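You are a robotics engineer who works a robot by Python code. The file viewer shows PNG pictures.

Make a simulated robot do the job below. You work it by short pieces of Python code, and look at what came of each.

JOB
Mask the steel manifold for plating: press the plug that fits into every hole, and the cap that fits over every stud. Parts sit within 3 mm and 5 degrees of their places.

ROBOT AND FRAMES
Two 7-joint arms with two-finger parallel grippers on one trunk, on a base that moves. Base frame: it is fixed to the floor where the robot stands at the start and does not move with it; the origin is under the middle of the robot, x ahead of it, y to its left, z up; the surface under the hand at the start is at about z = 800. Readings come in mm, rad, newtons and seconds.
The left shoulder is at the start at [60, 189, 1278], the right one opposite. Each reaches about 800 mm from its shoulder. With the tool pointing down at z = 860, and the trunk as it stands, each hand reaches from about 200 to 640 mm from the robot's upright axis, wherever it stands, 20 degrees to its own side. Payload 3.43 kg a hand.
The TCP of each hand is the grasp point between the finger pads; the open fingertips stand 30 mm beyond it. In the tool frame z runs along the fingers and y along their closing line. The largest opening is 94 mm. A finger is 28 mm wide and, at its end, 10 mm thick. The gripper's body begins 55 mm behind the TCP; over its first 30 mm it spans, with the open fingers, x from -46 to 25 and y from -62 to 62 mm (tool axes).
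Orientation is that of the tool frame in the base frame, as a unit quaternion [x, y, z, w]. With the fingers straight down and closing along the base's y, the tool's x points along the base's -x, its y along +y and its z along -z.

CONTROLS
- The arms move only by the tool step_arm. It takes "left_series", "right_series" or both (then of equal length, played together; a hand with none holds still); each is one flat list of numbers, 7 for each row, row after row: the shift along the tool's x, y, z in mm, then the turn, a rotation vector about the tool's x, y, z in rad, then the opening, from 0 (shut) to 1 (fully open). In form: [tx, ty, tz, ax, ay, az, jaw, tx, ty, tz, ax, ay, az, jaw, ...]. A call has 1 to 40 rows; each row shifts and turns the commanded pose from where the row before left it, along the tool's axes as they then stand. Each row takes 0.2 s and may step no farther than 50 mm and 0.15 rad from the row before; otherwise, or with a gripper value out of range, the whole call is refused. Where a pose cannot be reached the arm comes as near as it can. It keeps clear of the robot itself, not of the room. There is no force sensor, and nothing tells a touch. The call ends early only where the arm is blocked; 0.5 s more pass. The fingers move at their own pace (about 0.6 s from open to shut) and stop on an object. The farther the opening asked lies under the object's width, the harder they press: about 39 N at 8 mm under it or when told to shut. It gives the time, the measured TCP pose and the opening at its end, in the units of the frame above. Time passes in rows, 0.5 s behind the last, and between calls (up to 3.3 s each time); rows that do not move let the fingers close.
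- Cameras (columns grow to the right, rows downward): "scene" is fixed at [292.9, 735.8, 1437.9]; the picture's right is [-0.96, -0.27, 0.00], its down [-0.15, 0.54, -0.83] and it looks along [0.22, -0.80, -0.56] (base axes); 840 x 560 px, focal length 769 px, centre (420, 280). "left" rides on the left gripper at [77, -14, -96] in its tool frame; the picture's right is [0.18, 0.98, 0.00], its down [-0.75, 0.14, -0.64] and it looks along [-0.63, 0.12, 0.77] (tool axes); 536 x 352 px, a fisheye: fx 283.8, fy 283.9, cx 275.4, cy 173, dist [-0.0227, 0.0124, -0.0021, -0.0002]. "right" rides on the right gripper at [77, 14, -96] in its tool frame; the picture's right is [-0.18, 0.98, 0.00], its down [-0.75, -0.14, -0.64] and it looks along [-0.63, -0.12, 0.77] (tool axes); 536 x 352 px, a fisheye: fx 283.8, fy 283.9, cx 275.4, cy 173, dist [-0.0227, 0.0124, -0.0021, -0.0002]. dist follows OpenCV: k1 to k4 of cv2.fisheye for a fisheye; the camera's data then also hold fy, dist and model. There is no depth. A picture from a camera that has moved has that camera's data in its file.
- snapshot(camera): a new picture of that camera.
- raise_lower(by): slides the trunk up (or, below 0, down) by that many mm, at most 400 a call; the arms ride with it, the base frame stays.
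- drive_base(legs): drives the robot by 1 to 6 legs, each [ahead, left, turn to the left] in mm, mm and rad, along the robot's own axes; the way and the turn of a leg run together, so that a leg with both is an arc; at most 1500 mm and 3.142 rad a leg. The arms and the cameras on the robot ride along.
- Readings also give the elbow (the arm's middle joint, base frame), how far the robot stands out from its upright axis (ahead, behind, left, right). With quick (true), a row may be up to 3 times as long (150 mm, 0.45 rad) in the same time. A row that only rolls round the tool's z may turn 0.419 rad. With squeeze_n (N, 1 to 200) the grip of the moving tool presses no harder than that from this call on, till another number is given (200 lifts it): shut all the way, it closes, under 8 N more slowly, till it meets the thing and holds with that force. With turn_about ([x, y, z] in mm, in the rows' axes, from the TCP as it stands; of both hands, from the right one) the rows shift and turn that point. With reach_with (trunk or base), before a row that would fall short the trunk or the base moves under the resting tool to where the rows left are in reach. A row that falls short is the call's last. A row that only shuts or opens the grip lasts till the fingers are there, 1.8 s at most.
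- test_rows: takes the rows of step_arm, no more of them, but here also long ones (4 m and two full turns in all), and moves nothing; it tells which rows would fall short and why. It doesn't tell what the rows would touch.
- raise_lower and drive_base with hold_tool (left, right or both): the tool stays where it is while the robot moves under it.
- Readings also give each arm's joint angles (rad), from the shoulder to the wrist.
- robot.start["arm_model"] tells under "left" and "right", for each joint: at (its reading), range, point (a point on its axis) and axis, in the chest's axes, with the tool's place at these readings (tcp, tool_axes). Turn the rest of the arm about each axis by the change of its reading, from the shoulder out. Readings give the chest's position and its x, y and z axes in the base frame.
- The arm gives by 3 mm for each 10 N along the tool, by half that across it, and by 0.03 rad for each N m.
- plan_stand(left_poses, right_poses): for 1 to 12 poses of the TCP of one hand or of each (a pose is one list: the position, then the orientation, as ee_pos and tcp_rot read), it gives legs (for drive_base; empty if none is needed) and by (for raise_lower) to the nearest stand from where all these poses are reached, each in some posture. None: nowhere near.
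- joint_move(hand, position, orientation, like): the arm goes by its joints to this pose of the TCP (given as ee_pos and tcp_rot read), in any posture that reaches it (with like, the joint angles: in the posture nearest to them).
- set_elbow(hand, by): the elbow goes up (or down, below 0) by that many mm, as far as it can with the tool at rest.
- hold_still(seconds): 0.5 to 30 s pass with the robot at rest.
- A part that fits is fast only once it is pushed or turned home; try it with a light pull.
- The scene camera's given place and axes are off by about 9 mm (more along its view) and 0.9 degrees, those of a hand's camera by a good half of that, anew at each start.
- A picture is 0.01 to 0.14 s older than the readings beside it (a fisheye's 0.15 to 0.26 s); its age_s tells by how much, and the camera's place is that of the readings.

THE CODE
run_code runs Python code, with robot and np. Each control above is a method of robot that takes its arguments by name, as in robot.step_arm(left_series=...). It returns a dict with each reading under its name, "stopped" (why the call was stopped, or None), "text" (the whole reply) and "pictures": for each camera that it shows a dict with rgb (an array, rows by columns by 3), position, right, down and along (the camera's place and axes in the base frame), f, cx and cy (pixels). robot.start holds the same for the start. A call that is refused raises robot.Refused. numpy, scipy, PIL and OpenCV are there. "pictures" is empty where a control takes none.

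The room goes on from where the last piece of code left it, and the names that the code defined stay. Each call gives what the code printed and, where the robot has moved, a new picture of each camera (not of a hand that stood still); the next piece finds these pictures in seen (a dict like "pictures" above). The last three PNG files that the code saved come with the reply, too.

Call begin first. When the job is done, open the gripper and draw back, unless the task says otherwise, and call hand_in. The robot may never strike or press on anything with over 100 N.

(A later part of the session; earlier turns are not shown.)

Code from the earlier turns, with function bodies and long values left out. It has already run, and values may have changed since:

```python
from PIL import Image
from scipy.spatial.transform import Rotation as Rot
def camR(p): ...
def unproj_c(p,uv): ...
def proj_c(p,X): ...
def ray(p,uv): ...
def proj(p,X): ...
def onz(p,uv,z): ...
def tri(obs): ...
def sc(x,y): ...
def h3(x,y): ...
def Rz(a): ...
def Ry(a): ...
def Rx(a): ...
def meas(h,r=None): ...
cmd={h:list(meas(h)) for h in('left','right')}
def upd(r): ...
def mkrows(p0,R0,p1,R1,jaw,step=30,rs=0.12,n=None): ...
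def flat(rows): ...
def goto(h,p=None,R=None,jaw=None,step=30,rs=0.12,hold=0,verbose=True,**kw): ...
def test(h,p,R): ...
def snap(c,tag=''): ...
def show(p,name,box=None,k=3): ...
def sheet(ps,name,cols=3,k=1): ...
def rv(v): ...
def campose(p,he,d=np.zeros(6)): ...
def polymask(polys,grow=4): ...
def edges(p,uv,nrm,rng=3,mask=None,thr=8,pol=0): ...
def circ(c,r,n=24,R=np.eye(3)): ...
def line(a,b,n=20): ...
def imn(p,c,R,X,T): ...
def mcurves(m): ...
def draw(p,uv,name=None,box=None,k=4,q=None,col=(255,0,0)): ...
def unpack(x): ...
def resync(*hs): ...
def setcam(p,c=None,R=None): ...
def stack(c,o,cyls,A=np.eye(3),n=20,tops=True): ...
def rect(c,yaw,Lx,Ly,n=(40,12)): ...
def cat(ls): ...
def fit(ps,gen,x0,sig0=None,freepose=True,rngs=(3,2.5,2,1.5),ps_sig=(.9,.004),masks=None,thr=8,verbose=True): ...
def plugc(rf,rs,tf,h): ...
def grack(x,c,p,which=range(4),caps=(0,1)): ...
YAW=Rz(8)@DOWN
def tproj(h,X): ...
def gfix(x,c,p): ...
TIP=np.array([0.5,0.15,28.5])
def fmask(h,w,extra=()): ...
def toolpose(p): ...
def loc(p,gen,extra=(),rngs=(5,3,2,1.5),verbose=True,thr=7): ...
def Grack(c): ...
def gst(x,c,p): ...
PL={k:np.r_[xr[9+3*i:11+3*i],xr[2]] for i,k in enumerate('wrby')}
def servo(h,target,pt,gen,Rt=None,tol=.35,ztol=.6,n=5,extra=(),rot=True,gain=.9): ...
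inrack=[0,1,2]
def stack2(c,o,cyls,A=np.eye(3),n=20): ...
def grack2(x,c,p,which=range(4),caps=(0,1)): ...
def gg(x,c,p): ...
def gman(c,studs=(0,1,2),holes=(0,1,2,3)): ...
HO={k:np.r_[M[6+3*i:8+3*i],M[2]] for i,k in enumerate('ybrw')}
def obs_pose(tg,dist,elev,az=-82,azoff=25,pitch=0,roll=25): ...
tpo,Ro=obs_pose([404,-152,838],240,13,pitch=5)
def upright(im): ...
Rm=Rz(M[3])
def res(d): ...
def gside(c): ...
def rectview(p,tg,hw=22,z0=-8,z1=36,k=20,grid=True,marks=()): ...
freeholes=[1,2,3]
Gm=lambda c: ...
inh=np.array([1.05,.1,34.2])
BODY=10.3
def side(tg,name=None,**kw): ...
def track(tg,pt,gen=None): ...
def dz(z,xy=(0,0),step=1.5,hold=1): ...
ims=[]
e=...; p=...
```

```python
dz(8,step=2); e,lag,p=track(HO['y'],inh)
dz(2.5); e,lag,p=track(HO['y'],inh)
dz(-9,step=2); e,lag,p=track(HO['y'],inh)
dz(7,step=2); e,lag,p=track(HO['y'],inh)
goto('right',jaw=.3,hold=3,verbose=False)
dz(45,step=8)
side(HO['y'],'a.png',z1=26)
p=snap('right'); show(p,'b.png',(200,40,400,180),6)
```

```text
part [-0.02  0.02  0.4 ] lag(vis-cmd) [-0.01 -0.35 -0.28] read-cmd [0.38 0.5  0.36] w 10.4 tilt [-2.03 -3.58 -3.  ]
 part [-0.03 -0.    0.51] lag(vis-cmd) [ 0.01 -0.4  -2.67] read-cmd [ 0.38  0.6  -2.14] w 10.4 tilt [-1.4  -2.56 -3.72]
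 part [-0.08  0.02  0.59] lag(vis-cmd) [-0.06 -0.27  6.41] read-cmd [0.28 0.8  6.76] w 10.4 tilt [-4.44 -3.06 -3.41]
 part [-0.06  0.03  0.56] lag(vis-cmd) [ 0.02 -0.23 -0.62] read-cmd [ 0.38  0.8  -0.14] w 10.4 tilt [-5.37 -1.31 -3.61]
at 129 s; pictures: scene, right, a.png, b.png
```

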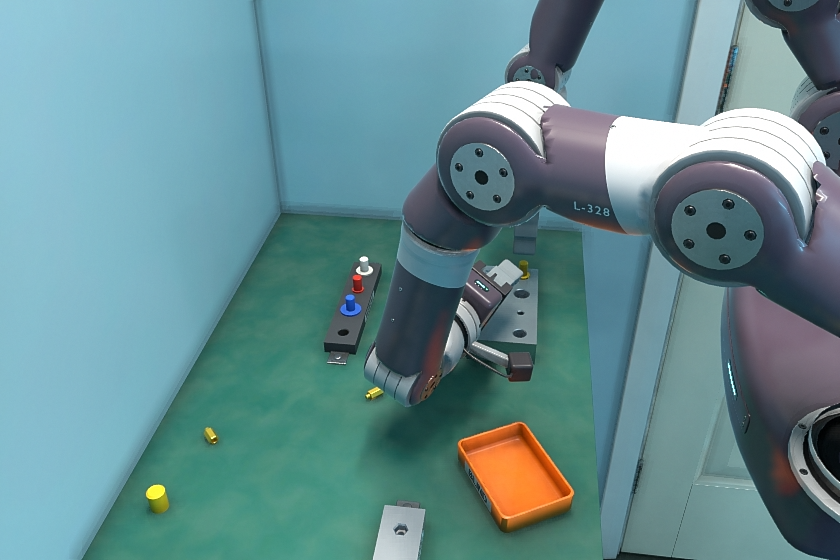

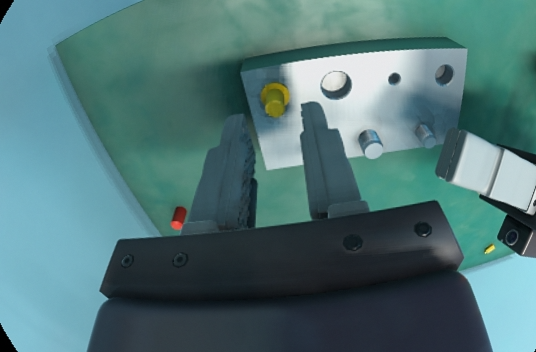

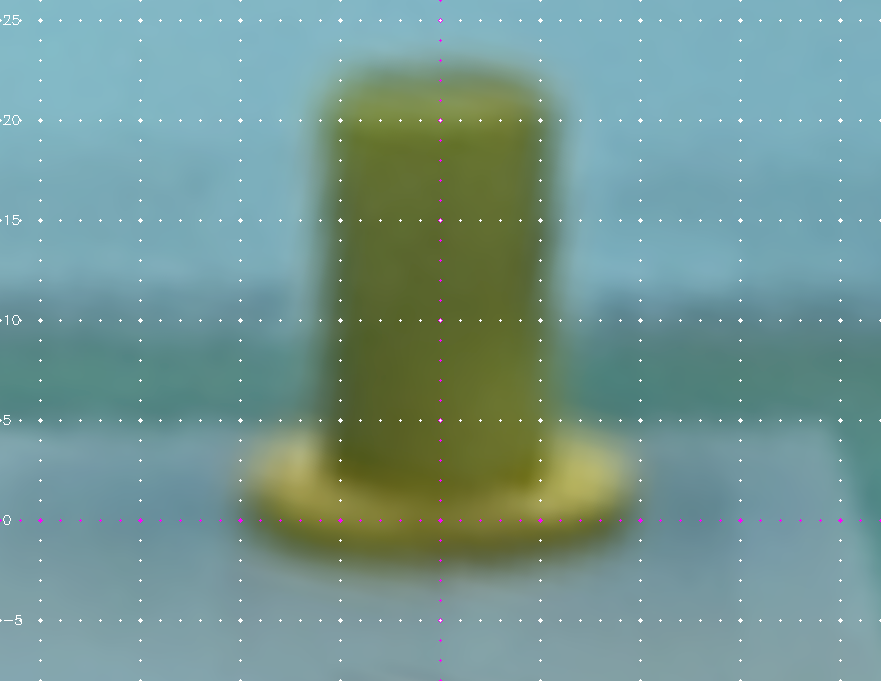

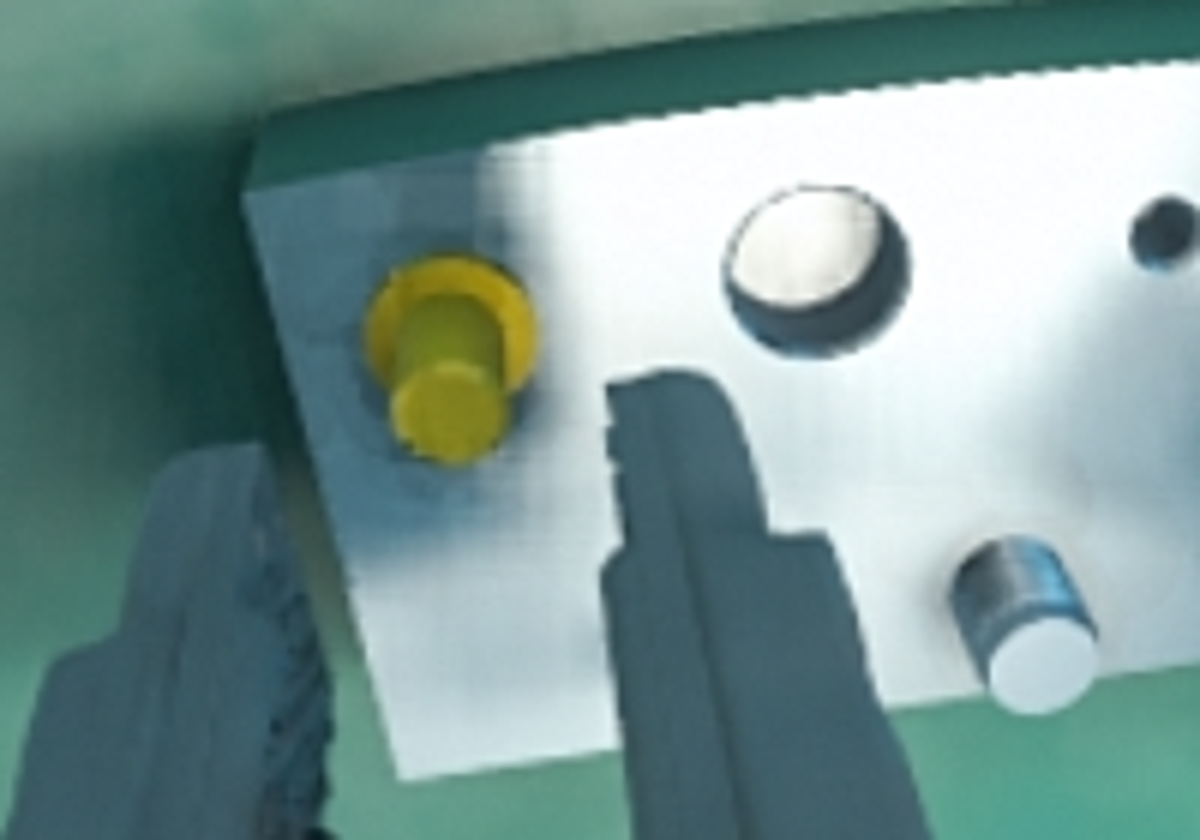

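```python
ROW=Rm[:,1]
def left_at(dy,dx=0,dzz=0,**kw): return goto('left',tpo+[0,5,0]+ROW*dy+Rm[:,0]*dx+[0,0,dzz],Ro,hold=1,**kw)
def above_plug(k):
    goto('right',np.r_[cmd['right'][0][:2],915],YAW,verbose=False)
    goto('right',np.r_[PL[k][:2],915],YAW,jaw=.34,verbose=False)
    goto('right',np.r_[PL[k][:2],876],YAW,step=15,hold=2)
    tg=np.r_[PL[k][:2],822.5]
    servo('right',tg+[0,0,20],TIP,Grack,tol=.8,ztol=1,gain=.8,n=2)
    dz(-20,step=6,hold=2)
    return servo('right',tg,TIP,Grack,tol=.5,ztol=.7,gain=.6,n=4,rot=False)
def grab_plug(k):
    global inrack
    goto('right',jaw=0,hold=4)
    pg=snap('right'); inrack=[i for i in inrack if i!='wrby'.index(k)]; tp,tR=loc(pg,Grack)
    v=tR.T@(PL[k]-tp)+[-.1,0,2.3]; print('plug in tool',v); v[1]=.1
    dz(6,step=2); dz(34,step=6,hold=2); ph=snap('right')
    sheet([draw(q,None,box=(230,80,330,180),k=7) for q in(pg,ph)],'b.png',2)
    return v
left_at(120,dzz=10)
p,tp,tR=above_plug('b')
draw(p,p['ov'],'a.png',(130,50,430,200),5);
```

```text
left meas [396.1  90.7 913.1] err [-2.47  2.55 -0.3 ] rot err(mrad) [-3.17  0.9  -0.66] w 0.0
right meas [613.9 -36.7 874.9] err [ 2.86 -0.88 -1.1 ] rot err(mrad) [-2.41  5.84 -3.56] w 32.3
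 servo 0 err [-1.1   0.35 -4.49] rot [ 4.04 -5.66  3.93] vis-read [-1.08  0.57  0.59] read-cmd [ 2.86 -0.88 -1.1 ] n 213
 servo 1 err [ 0.53 -0.18  0.62] rot [2.63 4.86 4.03] vis-read [-1.51  0.56 -1.71] read-cmd [ 2.35 -0.58 -0.31] n 197
 servo 0 err [ 1.92 -0.27  0.95] rot [1.45 4.69 3.88] vis-read [-0.3   0.81 -0.65] read-cmd [-0.25 -0.78 -1.71] n 167
 servo 1 err [ 0.58 -0.48  0.7 ] rot [1.24 3.36 3.6 ] vis-read [-0.91  0.52 -0.4 ] read-cmd [ 0.6  -0.11 -2.28] n 169
 servo 2 err [ 0.21 -0.49  0.74] rot [0.91 3.12 3.73] vis-read [-0.44  0.51 -0.34] read-cmd [ 0.15  0.18 -2.8 ] n 173
 servo 3 err [ 0.09 -0.37 -0.3 ] rot [0.48 2.22 3.51] vis-read [-0.6   1.29 -0.1 ] read-cmd [ 0.33 -0.43 -2.44] n 172
at 139 s; pictures: scene, right, left, a.png
```

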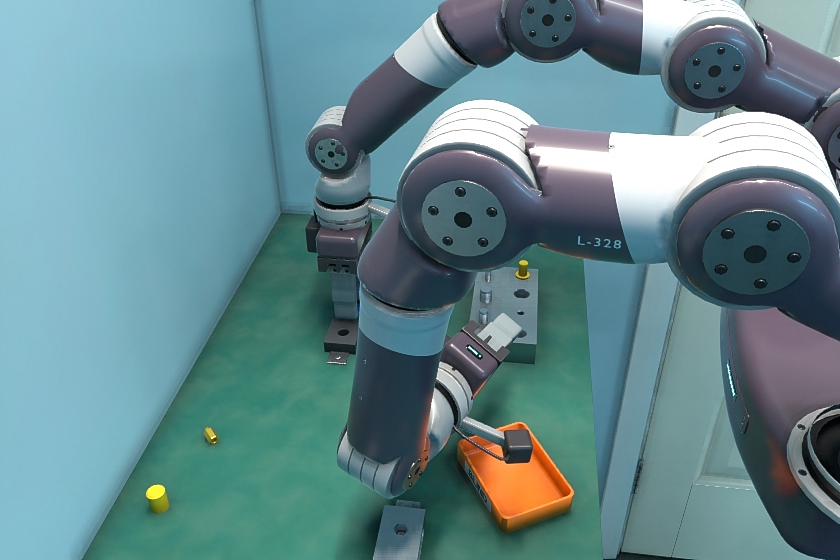

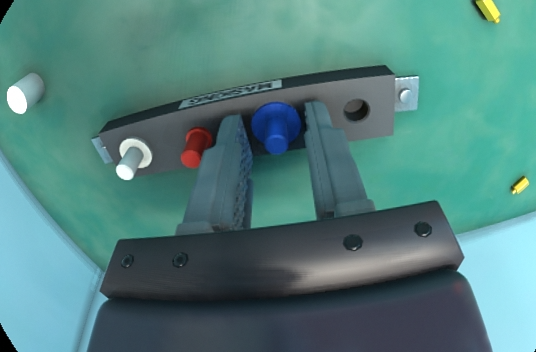

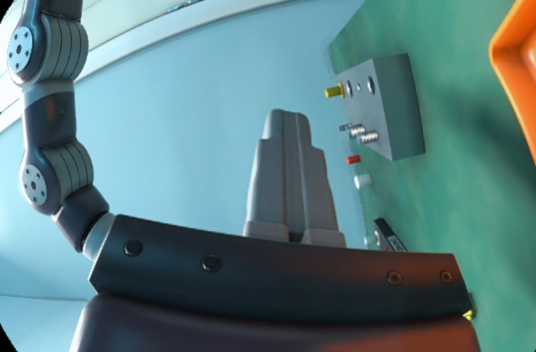

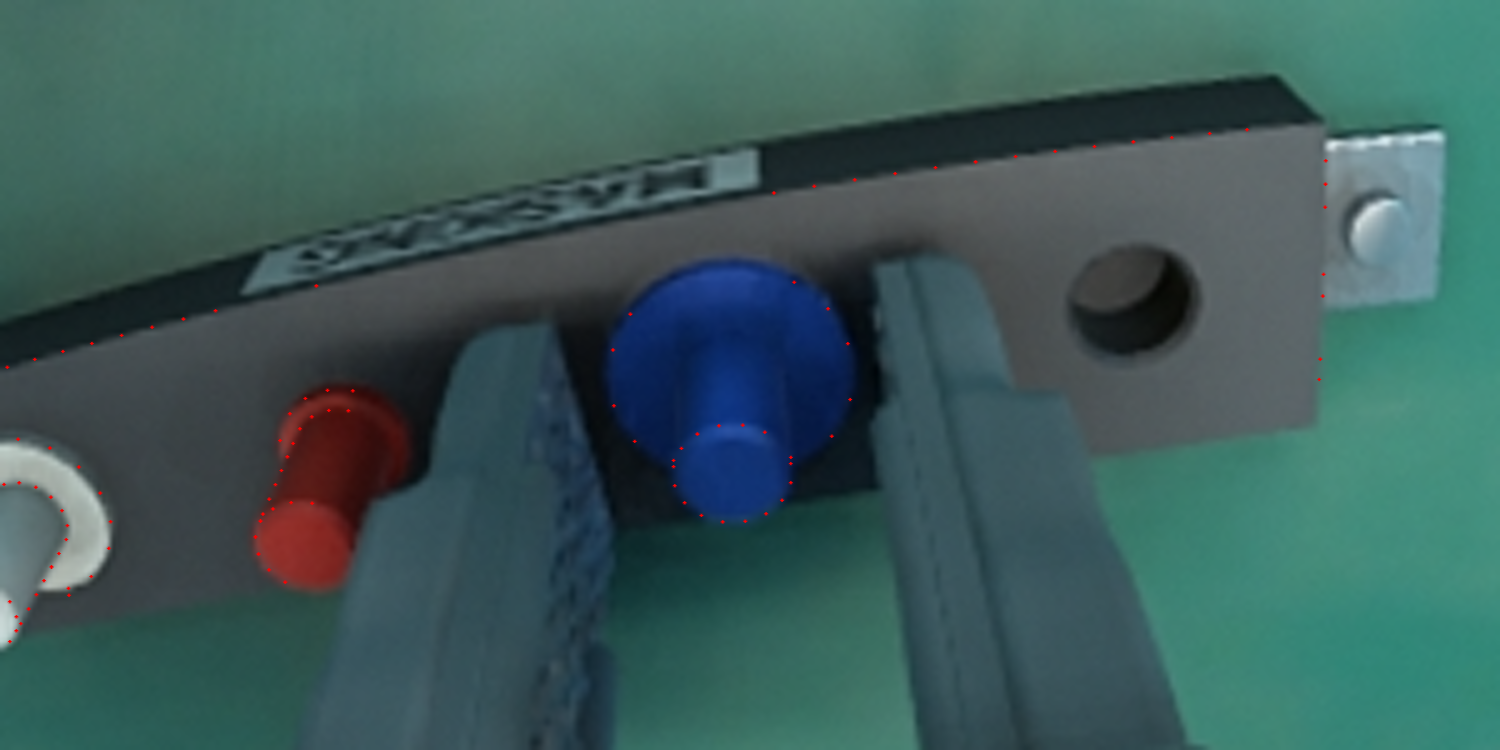

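```python
inh=grab_plug('b')
def to_hole(k,dy):
    global freeholes
    goto('right',np.r_[cmd['right'][0][:2],915],YAW,verbose=False)
    goto('right',np.r_[HO[k][:2],915],YAW,verbose=False)
    goto('right',np.r_[HO[k][:2],887],YAW,step=10,hold=2)
    left_at(dy)
    freeholes=[i for i in freeholes if i!='ybrw'.index(k)]
    p,tp,tR=servo('right',HO[k]+[0,0,4],inh+[0,0,BODY],Gm,tol=.4,ztol=1,gain=.7,n=5)
    a=side(HO[k],k=16); b=draw(p,p['ov'],None,(130,30,480,220),3)
    Image.fromarray(a).save('a.png'); Image.fromarray(b).save('c.png')
to_hole('b',42)
```

```text
right meas [612.2 -37.  851.4] err [ 0.53 -0.63 -2.44] rot err(mrad) [-2.54 -0.02 -6.32] w 10.4
 vision tool [611.48 -35.66 851.29] vs reading [-0.72  1.34 -0.11] rot vs YAW [-2.08 -1.65 -3.69] n 164
plug in tool [ 0.4  -0.03 36.06]
right meas [ 398.6 -110.4  886. ] err [ 0.19  0.38 -1.  ] rot err(mrad) [ 1.99  0.14 -3.56] w 10.4
left meas [407.   11.5 902.4] err [-2.5   0.59 -1.  ] rot err(mrad) [-2.64  2.28 -2.01] w 0.0
 servo 0 err [ 1.13  0.35 -3.51] rot [0.63 1.01 3.07] vis-read [-0.95 -0.34 -0.17] read-cmd [ 0.19 -0.02 -1.  ] n 133
 servo 1 err [ 0.72 -0.53 -0.4 ] rot [0.9  1.25 3.33] vis-read [ 0.15  1.45 -0.28] read-cmd [-1.31 -1.17 -1.54] n 132
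 servo 2 err [ 0.79  0.17 -0.5 ] rot [0.44 1.12 3.07] vis-read [ 0.08  0.73 -0.28] read-cmd [-1.81 -0.8  -1.16] n 130
 servo 3 err [ 0.04 -0.49  0.41] rot [0.67 0.94 2.63] vis-read [-1.36 -0.5  -0.79] read-cmd [-0.16  0.98 -1.21] n 129
 servo 4 err [-0.78 -0.15  0.22] rot [1.62 0.62 3.07] vis-read [-0.52 -0.7  -0.59] read-cmd [-0.19  1.22 -1.5 ] n 133
 servo 5 err [0.24 0.82 0.21] rot [0.39 2.09 3.36] vis-read [ 0.39 -0.22 -0.68] read-cmd [-1.65 -0.18 -1.55] n 132
at 151 s; pictures: scene, right, left, b.png, a.png, c.png
```

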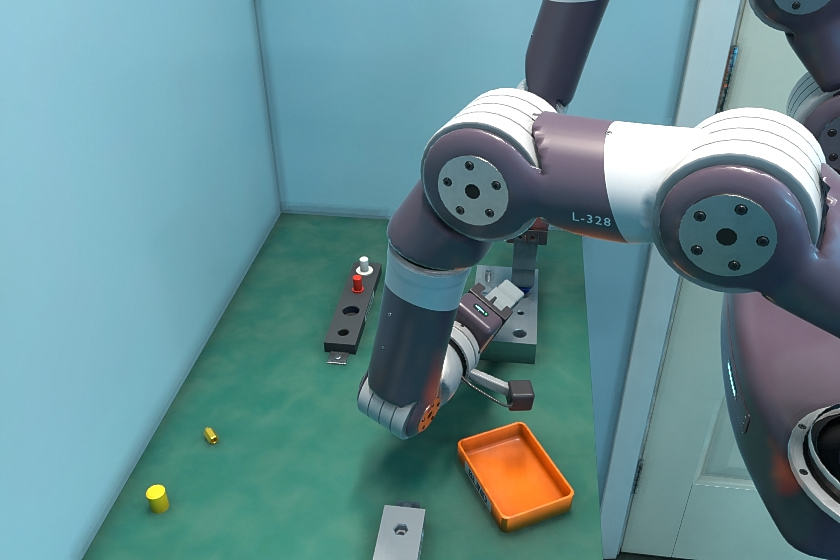

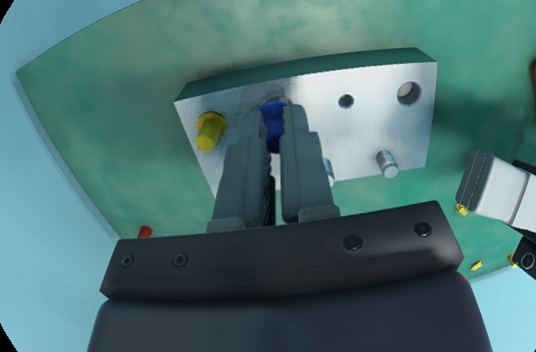

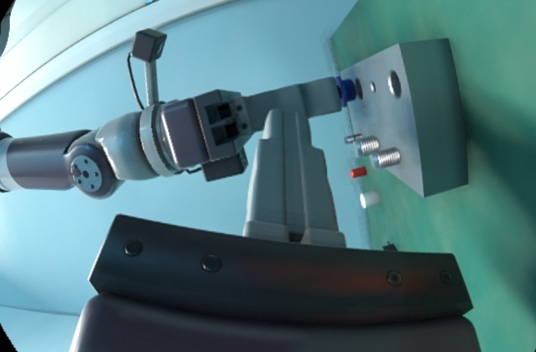

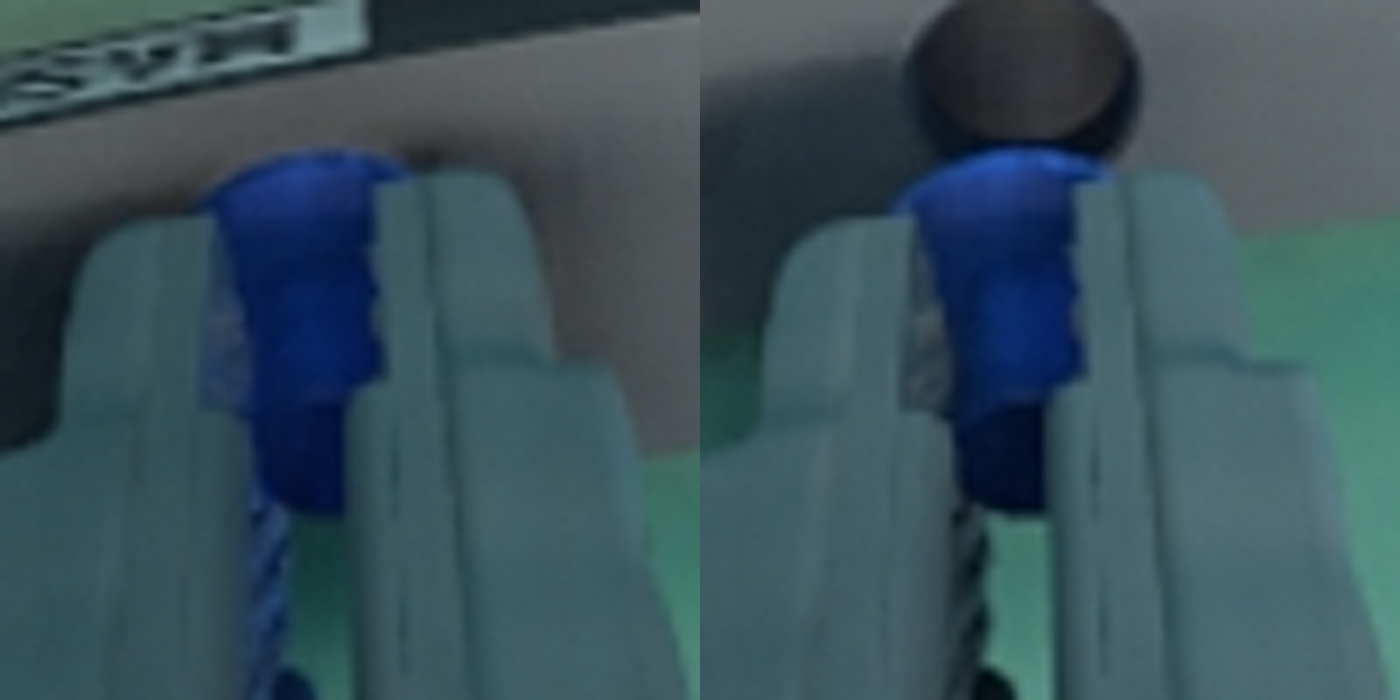

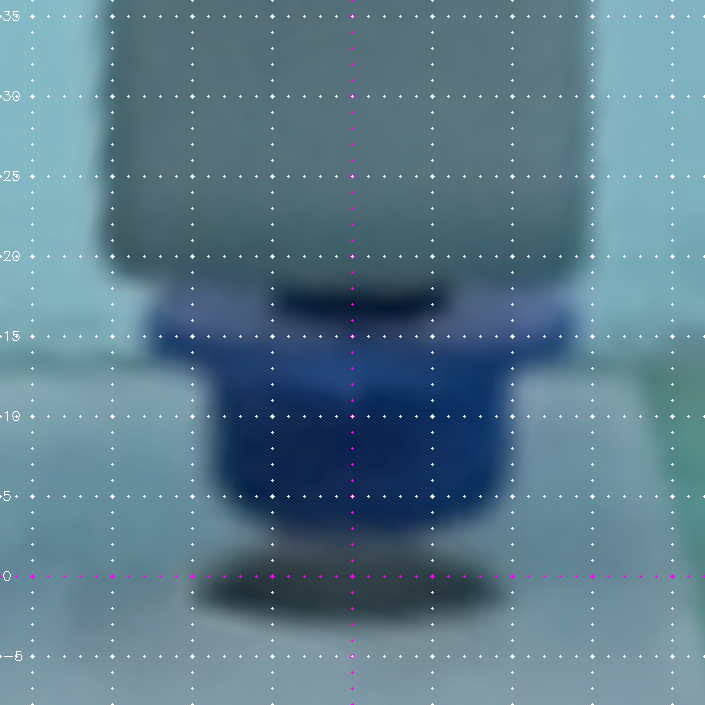

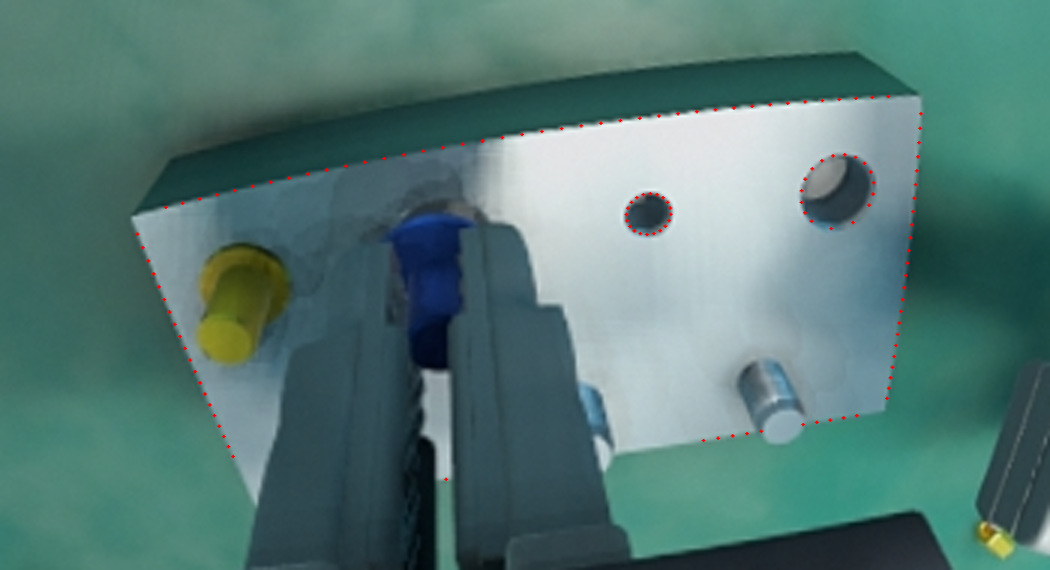

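```python
def push(tg,pt,e0=(0,0),maxlag=7,entry=9,z1=24,first=-4.5):
    ims=[]; dz(first,e0); e,lag,p=track(tg,pt)
    for i in range(12):
        st=-2.5
        dz(st,-.5*e[:2] if e[2]>entry-2 else (0,0)); e,lag,p=track(tg,pt); ims.append(side(tg,k=10,z1=z1))
        if e[2]>entry-1 and lag[2]>2.5: print('caught at entry'); break
        if lag[2]>maxlag: break
    sheet(ims,'a.png',3); return e,lag
e,lag=push(HO['b'],inh,(.25,.4))
```

```text
part [-0.17 -0.83 11.45] lag(vis-cmd) [-1.37 -0.82 -0.38] read-cmd [-1.5  -2.48 -1.55] w 10.4 tilt [-0.1  -1.05 -2.77]
 part [ 0.27 -0.07  9.06] lag(vis-cmd) [-1.01 -0.51 -0.28] read-cmd [-0.48  0.21 -0.05] w 10.4 tilt [ 0.83 -0.99 -3.93]
 part [ 0.29 -0.04  7.51] lag(vis-cmd) [-0.89 -0.53  0.68] read-cmd [-0.84  0.67 -0.15] w 10.4 tilt [ 1.08 -1.57 -3.47]
 part [0.25 0.05 5.55] lag(vis-cmd) [-0.72 -0.35  1.22] read-cmd [-0.2  -0.15 -0.25] w 10.4 tilt [-2.01  0.05 -2.77]
 part [0.29 0.03 4.3 ] lag(vis-cmd) [-0.68 -0.4   2.46] read-cmd [-0.9   0.15  0.95] w 10.4 tilt [-1.12  0.16 -2.22]
 part [0.19 0.05 2.25] lag(vis-cmd) [-0.88 -0.37  2.92] read-cmd [-1.   -0.55  1.65] w 10.4 tilt [-1.17 -2.6  -3.19]
 part [ 0.26  0.02 -0.15] lag(vis-cmd) [-0.83 -0.37  3.02] read-cmd [-1.3   0.45  2.85] w 10.4 tilt [-2.13 -3.17 -2.35]
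 part [ 0.22  0.01 -0.49] lag(vis-cmd) [-0.89 -0.38  5.18] read-cmd [-1.3   0.35  5.25] w 10.4 tilt [-2.12 -3.63 -2.73]
 part [ 0.22  0.05 -0.5 ] lag(vis-cmd) [-0.88 -0.34  7.67] read-cmd [-1.3   0.45  7.75] w 10.4 tilt [-2.07 -3.44 -2.43]
at 158 s; pictures: scene, right, a.png
```

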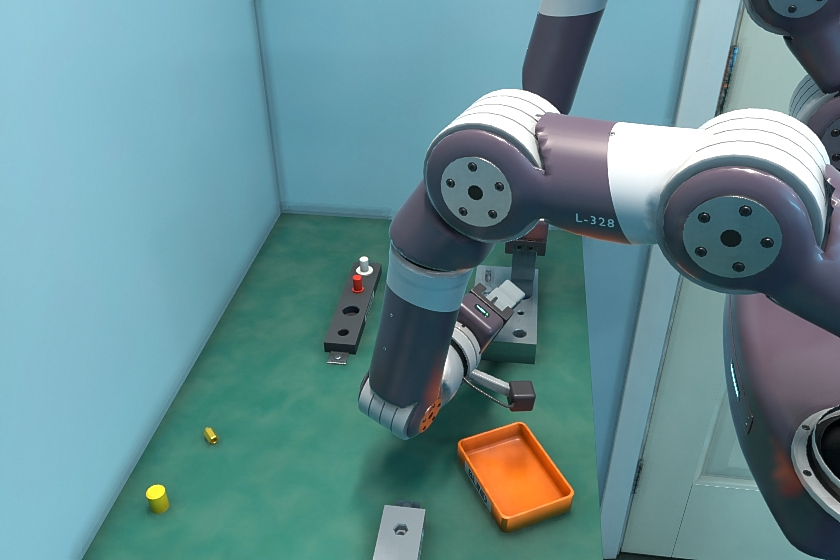

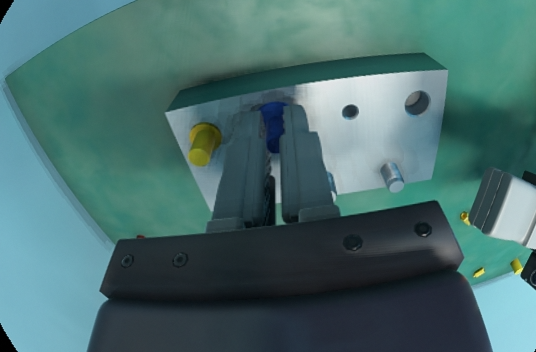

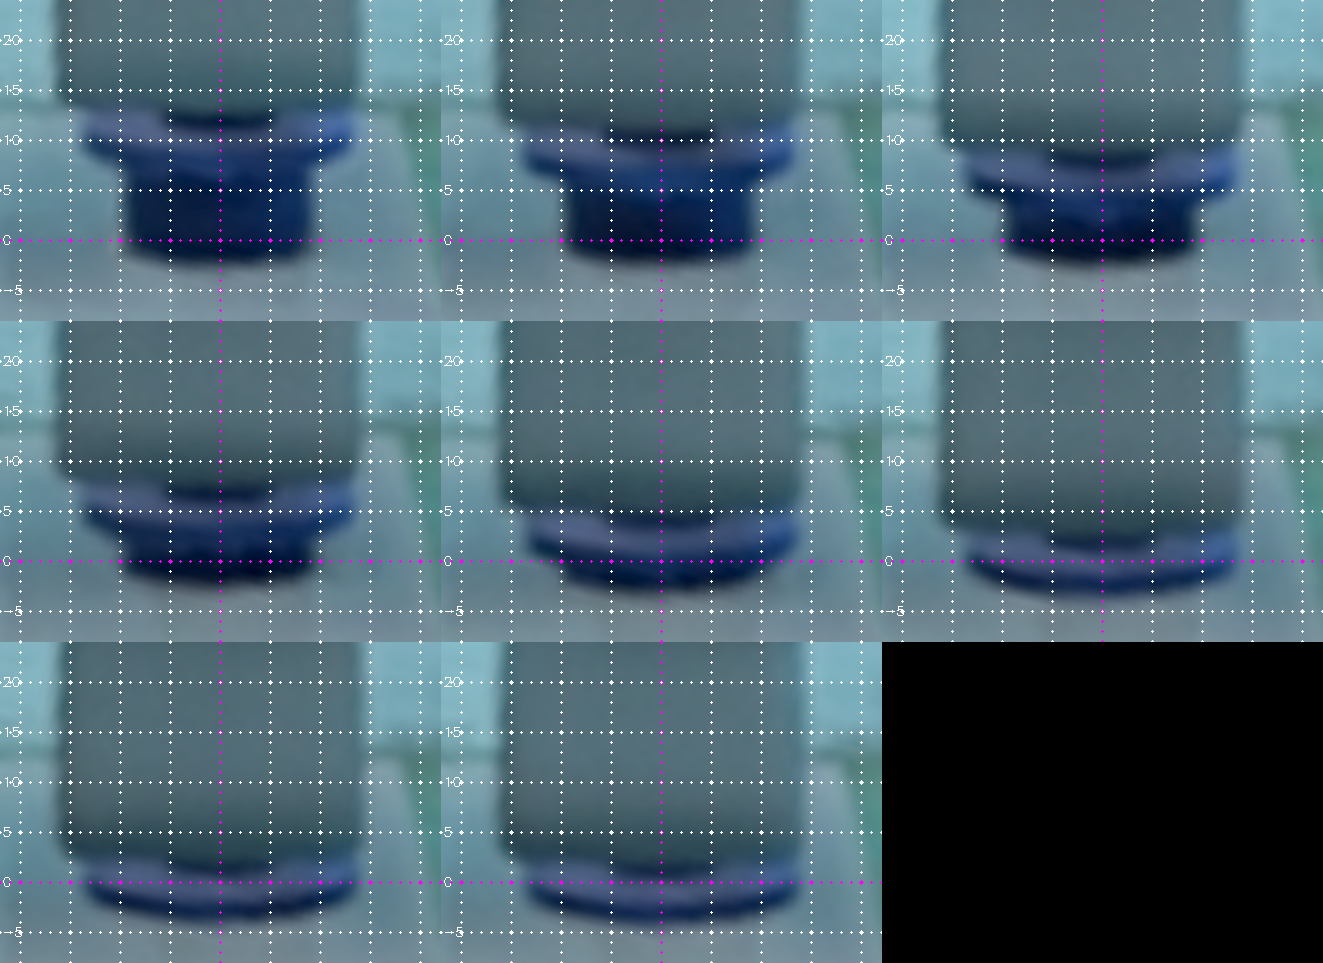

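```python
def finish(tg,pt,lag,jaw=.3,name='b.png',z1=26):
    dz(-lag[2]*-1+2.6,step=2); e,lag,p=track(tg,pt)
    dz(-9,step=2); e,lag,p=track(tg,pt)
    dz(lag[2]+.5,step=2); e,lag,p=track(tg,pt)
    goto('right',jaw=jaw,hold=3,verbose=False)
    dz(45,step=8)
    side(tg,name,z1=z1,k=16)
finish(HO['b'],inh,lag)
left_at(120,dzz=10)
p,tp,tR=above_plug('r')
draw(p,p['ov'],'a.png',(130,50,430,200),4);
```

```text
part [ 0.25  0.03 -0.48] lag(vis-cmd) [-0.76 -0.4  -2.58] read-cmd [-1.2   0.45 -2.42] w 10.4 tilt [-1.09 -0.87 -2.75]
 part [ 0.27  0.03 -0.5 ] lag(vis-cmd) [-0.74 -0.39  6.4 ] read-cmd [-1.2   0.35  6.48] w 10.4 tilt [-1.49 -1.11 -2.48]
 part [ 0.26 -0.01 -0.53] lag(vis-cmd) [-0.76 -0.5  -0.52] read-cmd [-1.1   0.35 -0.42] w 10.4 tilt [ 0.49 -1.34 -2.14]
left meas [398.7  88.4 914.6] err [0.13 0.25 1.2 ] rot err(mrad) [-3.26  2.25  0.71] w 0.0
right meas [616.7 -81.  873.9] err [-0.72  0.58 -2.1 ] rot err(mrad) [-5.84 -2.41 -3.56] w 32.3
 servo 0 err [ 1.12 -0.64 -3.37] rot [ 7.38 -0.04  2.3 ] vis-read [0.12 0.19 0.47] read-cmd [-0.72  0.58 -2.1 ] n 185
 servo 1 err [-0.2  0.2 -0.7] rot [ 2.87 -3.94  1.08] vis-read [-0.65  0.43  0.99] read-cmd [ 0.58  0.03 -2.61] n 178
 servo 0 err [ 0.21  0.21 -1.17] rot [-1.95 -6.9   1.71] vis-read [-0.58 -1.12  0.37] read-cmd [ 0.18  1.43 -1.51] n 161
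 servo 1 err [ 0.39 -0.11 -0.07] rot [-2.09 -6.49  1.51] vis-read [-0.96 -0.31 -0.24] read-cmd [ 0.26  0.81 -1.3 ] n 153
at 172 s; pictures: scene, right, left, b.png, a.png
```

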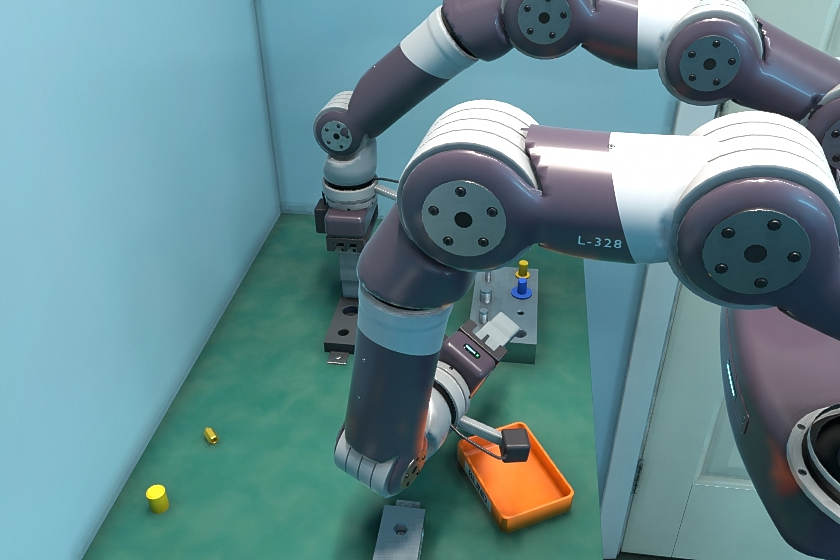

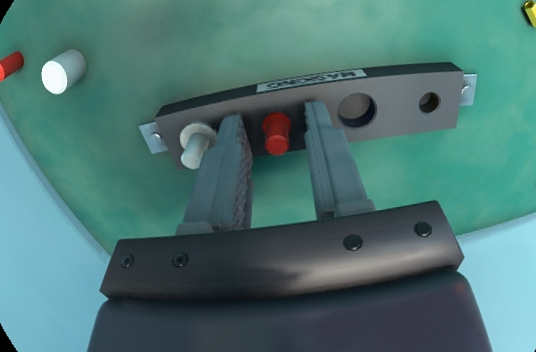

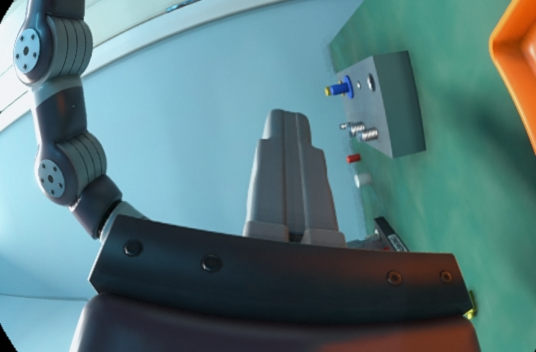

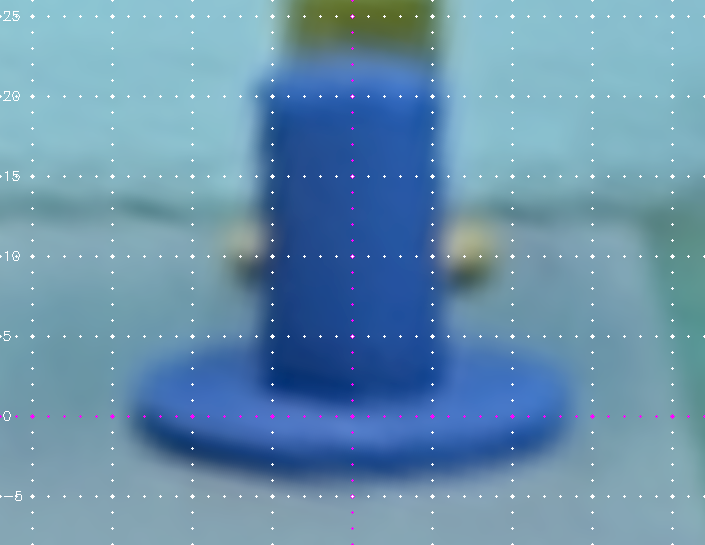

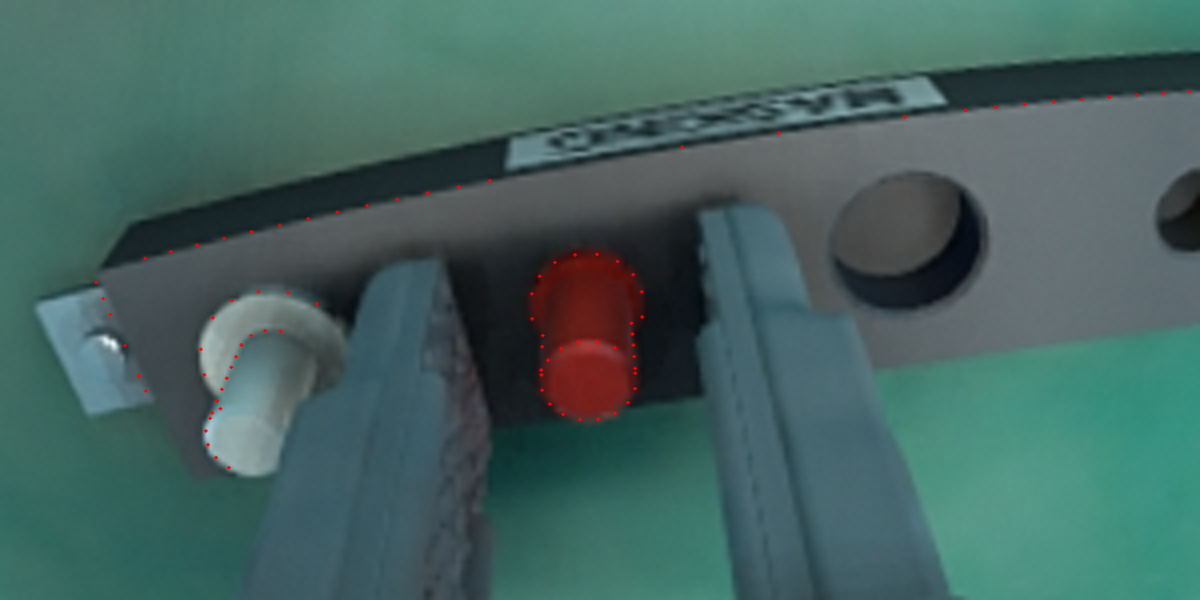

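```python
inh=grab_plug('r')
to_hole('r',80)
```

```text
right meas [618.  -83.5 851.2] err [-0.44 -1.39 -1.4 ] rot err(mrad) [-1.46  4.3  -3.17] w 10.4
 vision tool [617.96 -82.03 851.49] vs reading [-0.04  1.47  0.29] rot vs YAW [ 1.18  6.21 -1.6 ] n 148
plug in tool [ 0.17  0.46 36.26]
right meas [392.1 -70.5 886. ] err [-0.4  -1.44 -1.  ] rot err(mrad) [-5.84 -2.41 -1.57] w 10.4
left meas [405.2  49.5 903.3] err [ 1.03  0.96 -0.1 ] rot err(mrad) [-3.26  2.25  0.71] w 0.0
 servo 0 err [ 0.55  1.31 -4.51] rot [4.19 4.   0.91] vis-read [0.14 0.05 0.53] read-cmd [-0.7  -1.24 -0.5 ] n 109
 servo 1 err [ 0.28 -1.23 -1.44] rot [4.92 2.28 1.55] vis-read [-0.5   0.72  0.66] read-cmd [-0.22 -0.12 -0.54] n 108
 servo 2 err [-0.12  0.54  0.03] rot [-5.04 -0.89  1.89] vis-read [-0.46  0.89  0.89] read-cmd [ 0.01 -1.5  -1.23] n 109
 servo 3 err [ 0.35 -0.05  0.7 ] rot [ 2.13 -1.04  0.99] vis-read [-1.12  1.21  0.11] read-cmd [ 0.32 -1.44 -1.15] n 108
at 184 s; pictures: scene, right, left, b.png, a.png, c.png
```

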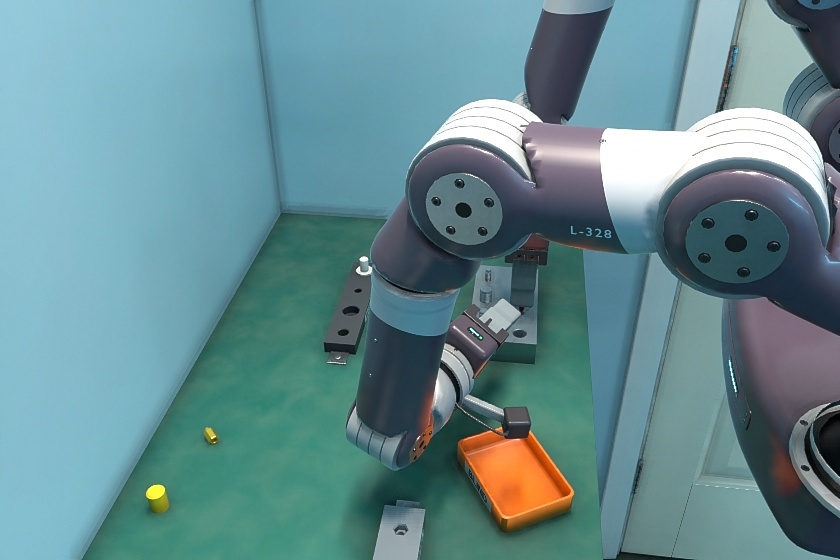

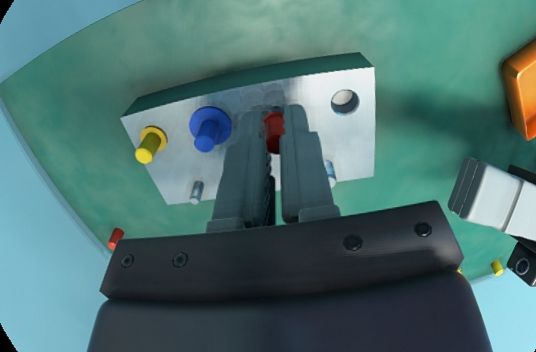

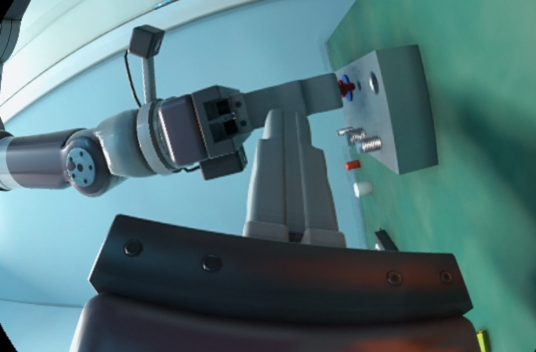

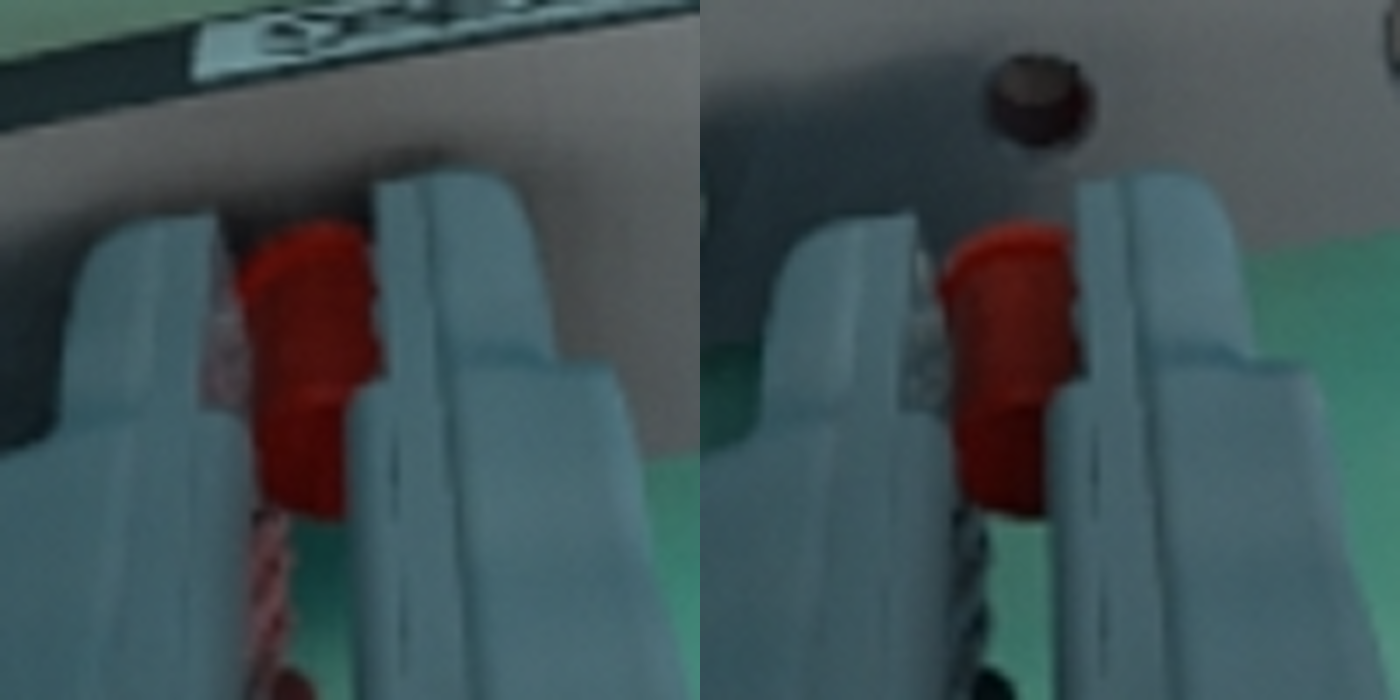

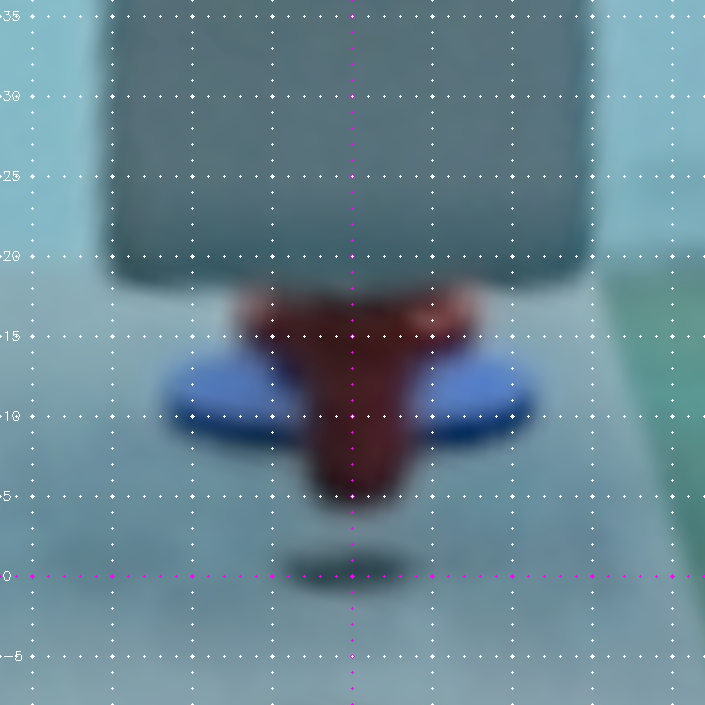

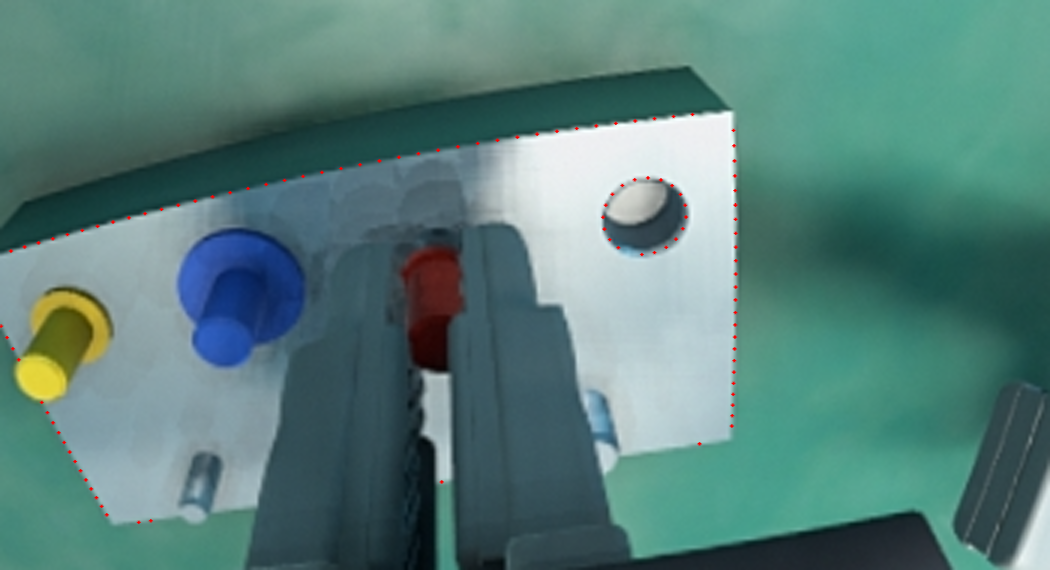

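```python
e,lag=push(HO['r'],inh,(.4,0),first=-3)
```

```text
part [-0.09 -0.69 11.21] lag(vis-cmd) [-0.96 -0.96 -0.43] read-cmd [-0.38  0.36 -0.25] w 10.4 tilt [-3.01  0.64 -1.38]
 part [0.25 0.2  8.66] lag(vis-cmd) [-0.66 -0.38 -0.48] read-cmd [ 0.58 -0.39 -0.05] w 10.4 tilt [-3.82  0.73 -1.53]
 part [0.23 0.2  7.36] lag(vis-cmd) [-0.58 -0.27  0.73] read-cmd [ 1.11 -0.89  0.25] w 10.4 tilt [-4.   -0.06 -1.69]
 part [0.23 0.2  5.23] lag(vis-cmd) [-0.52 -0.2   1.09] read-cmd [-0.58 -0.18  0.55] w 10.4 tilt [-3.29 -1.3  -1.22]
 part [0.19 0.12 4.17] lag(vis-cmd) [-0.54 -0.31  2.53] read-cmd [ 0.22 -1.48  2.05] w 10.4 tilt [-2.46 -1.02 -1.31]
 part [0.18 0.15 2.19] lag(vis-cmd) [-0.52 -0.24  3.05] read-cmd [-0.18  0.72  3.35] w 10.4 tilt [-3.53 -0.36 -1.1 ]
 part [ 0.18  0.17 -0.48] lag(vis-cmd) [-0.56 -0.22  2.88] read-cmd [-1.18 -0.88  2.85] w 10.4 tilt [-3.46 -1.38 -1.01]
 part [ 0.17  0.12 -0.79] lag(vis-cmd) [-0.56 -0.28  5.07] read-cmd [-1.18 -0.88  5.25] w 10.4 tilt [-3.29 -1.06 -0.73]
 part [ 0.2   0.16 -0.9 ] lag(vis-cmd) [-0.53 -0.2   7.46] read-cmd [-1.18 -0.78  7.65] w 10.4 tilt [-4.36 -1.02 -0.8 ]
at 191 s; pictures: scene, right, a.png
```

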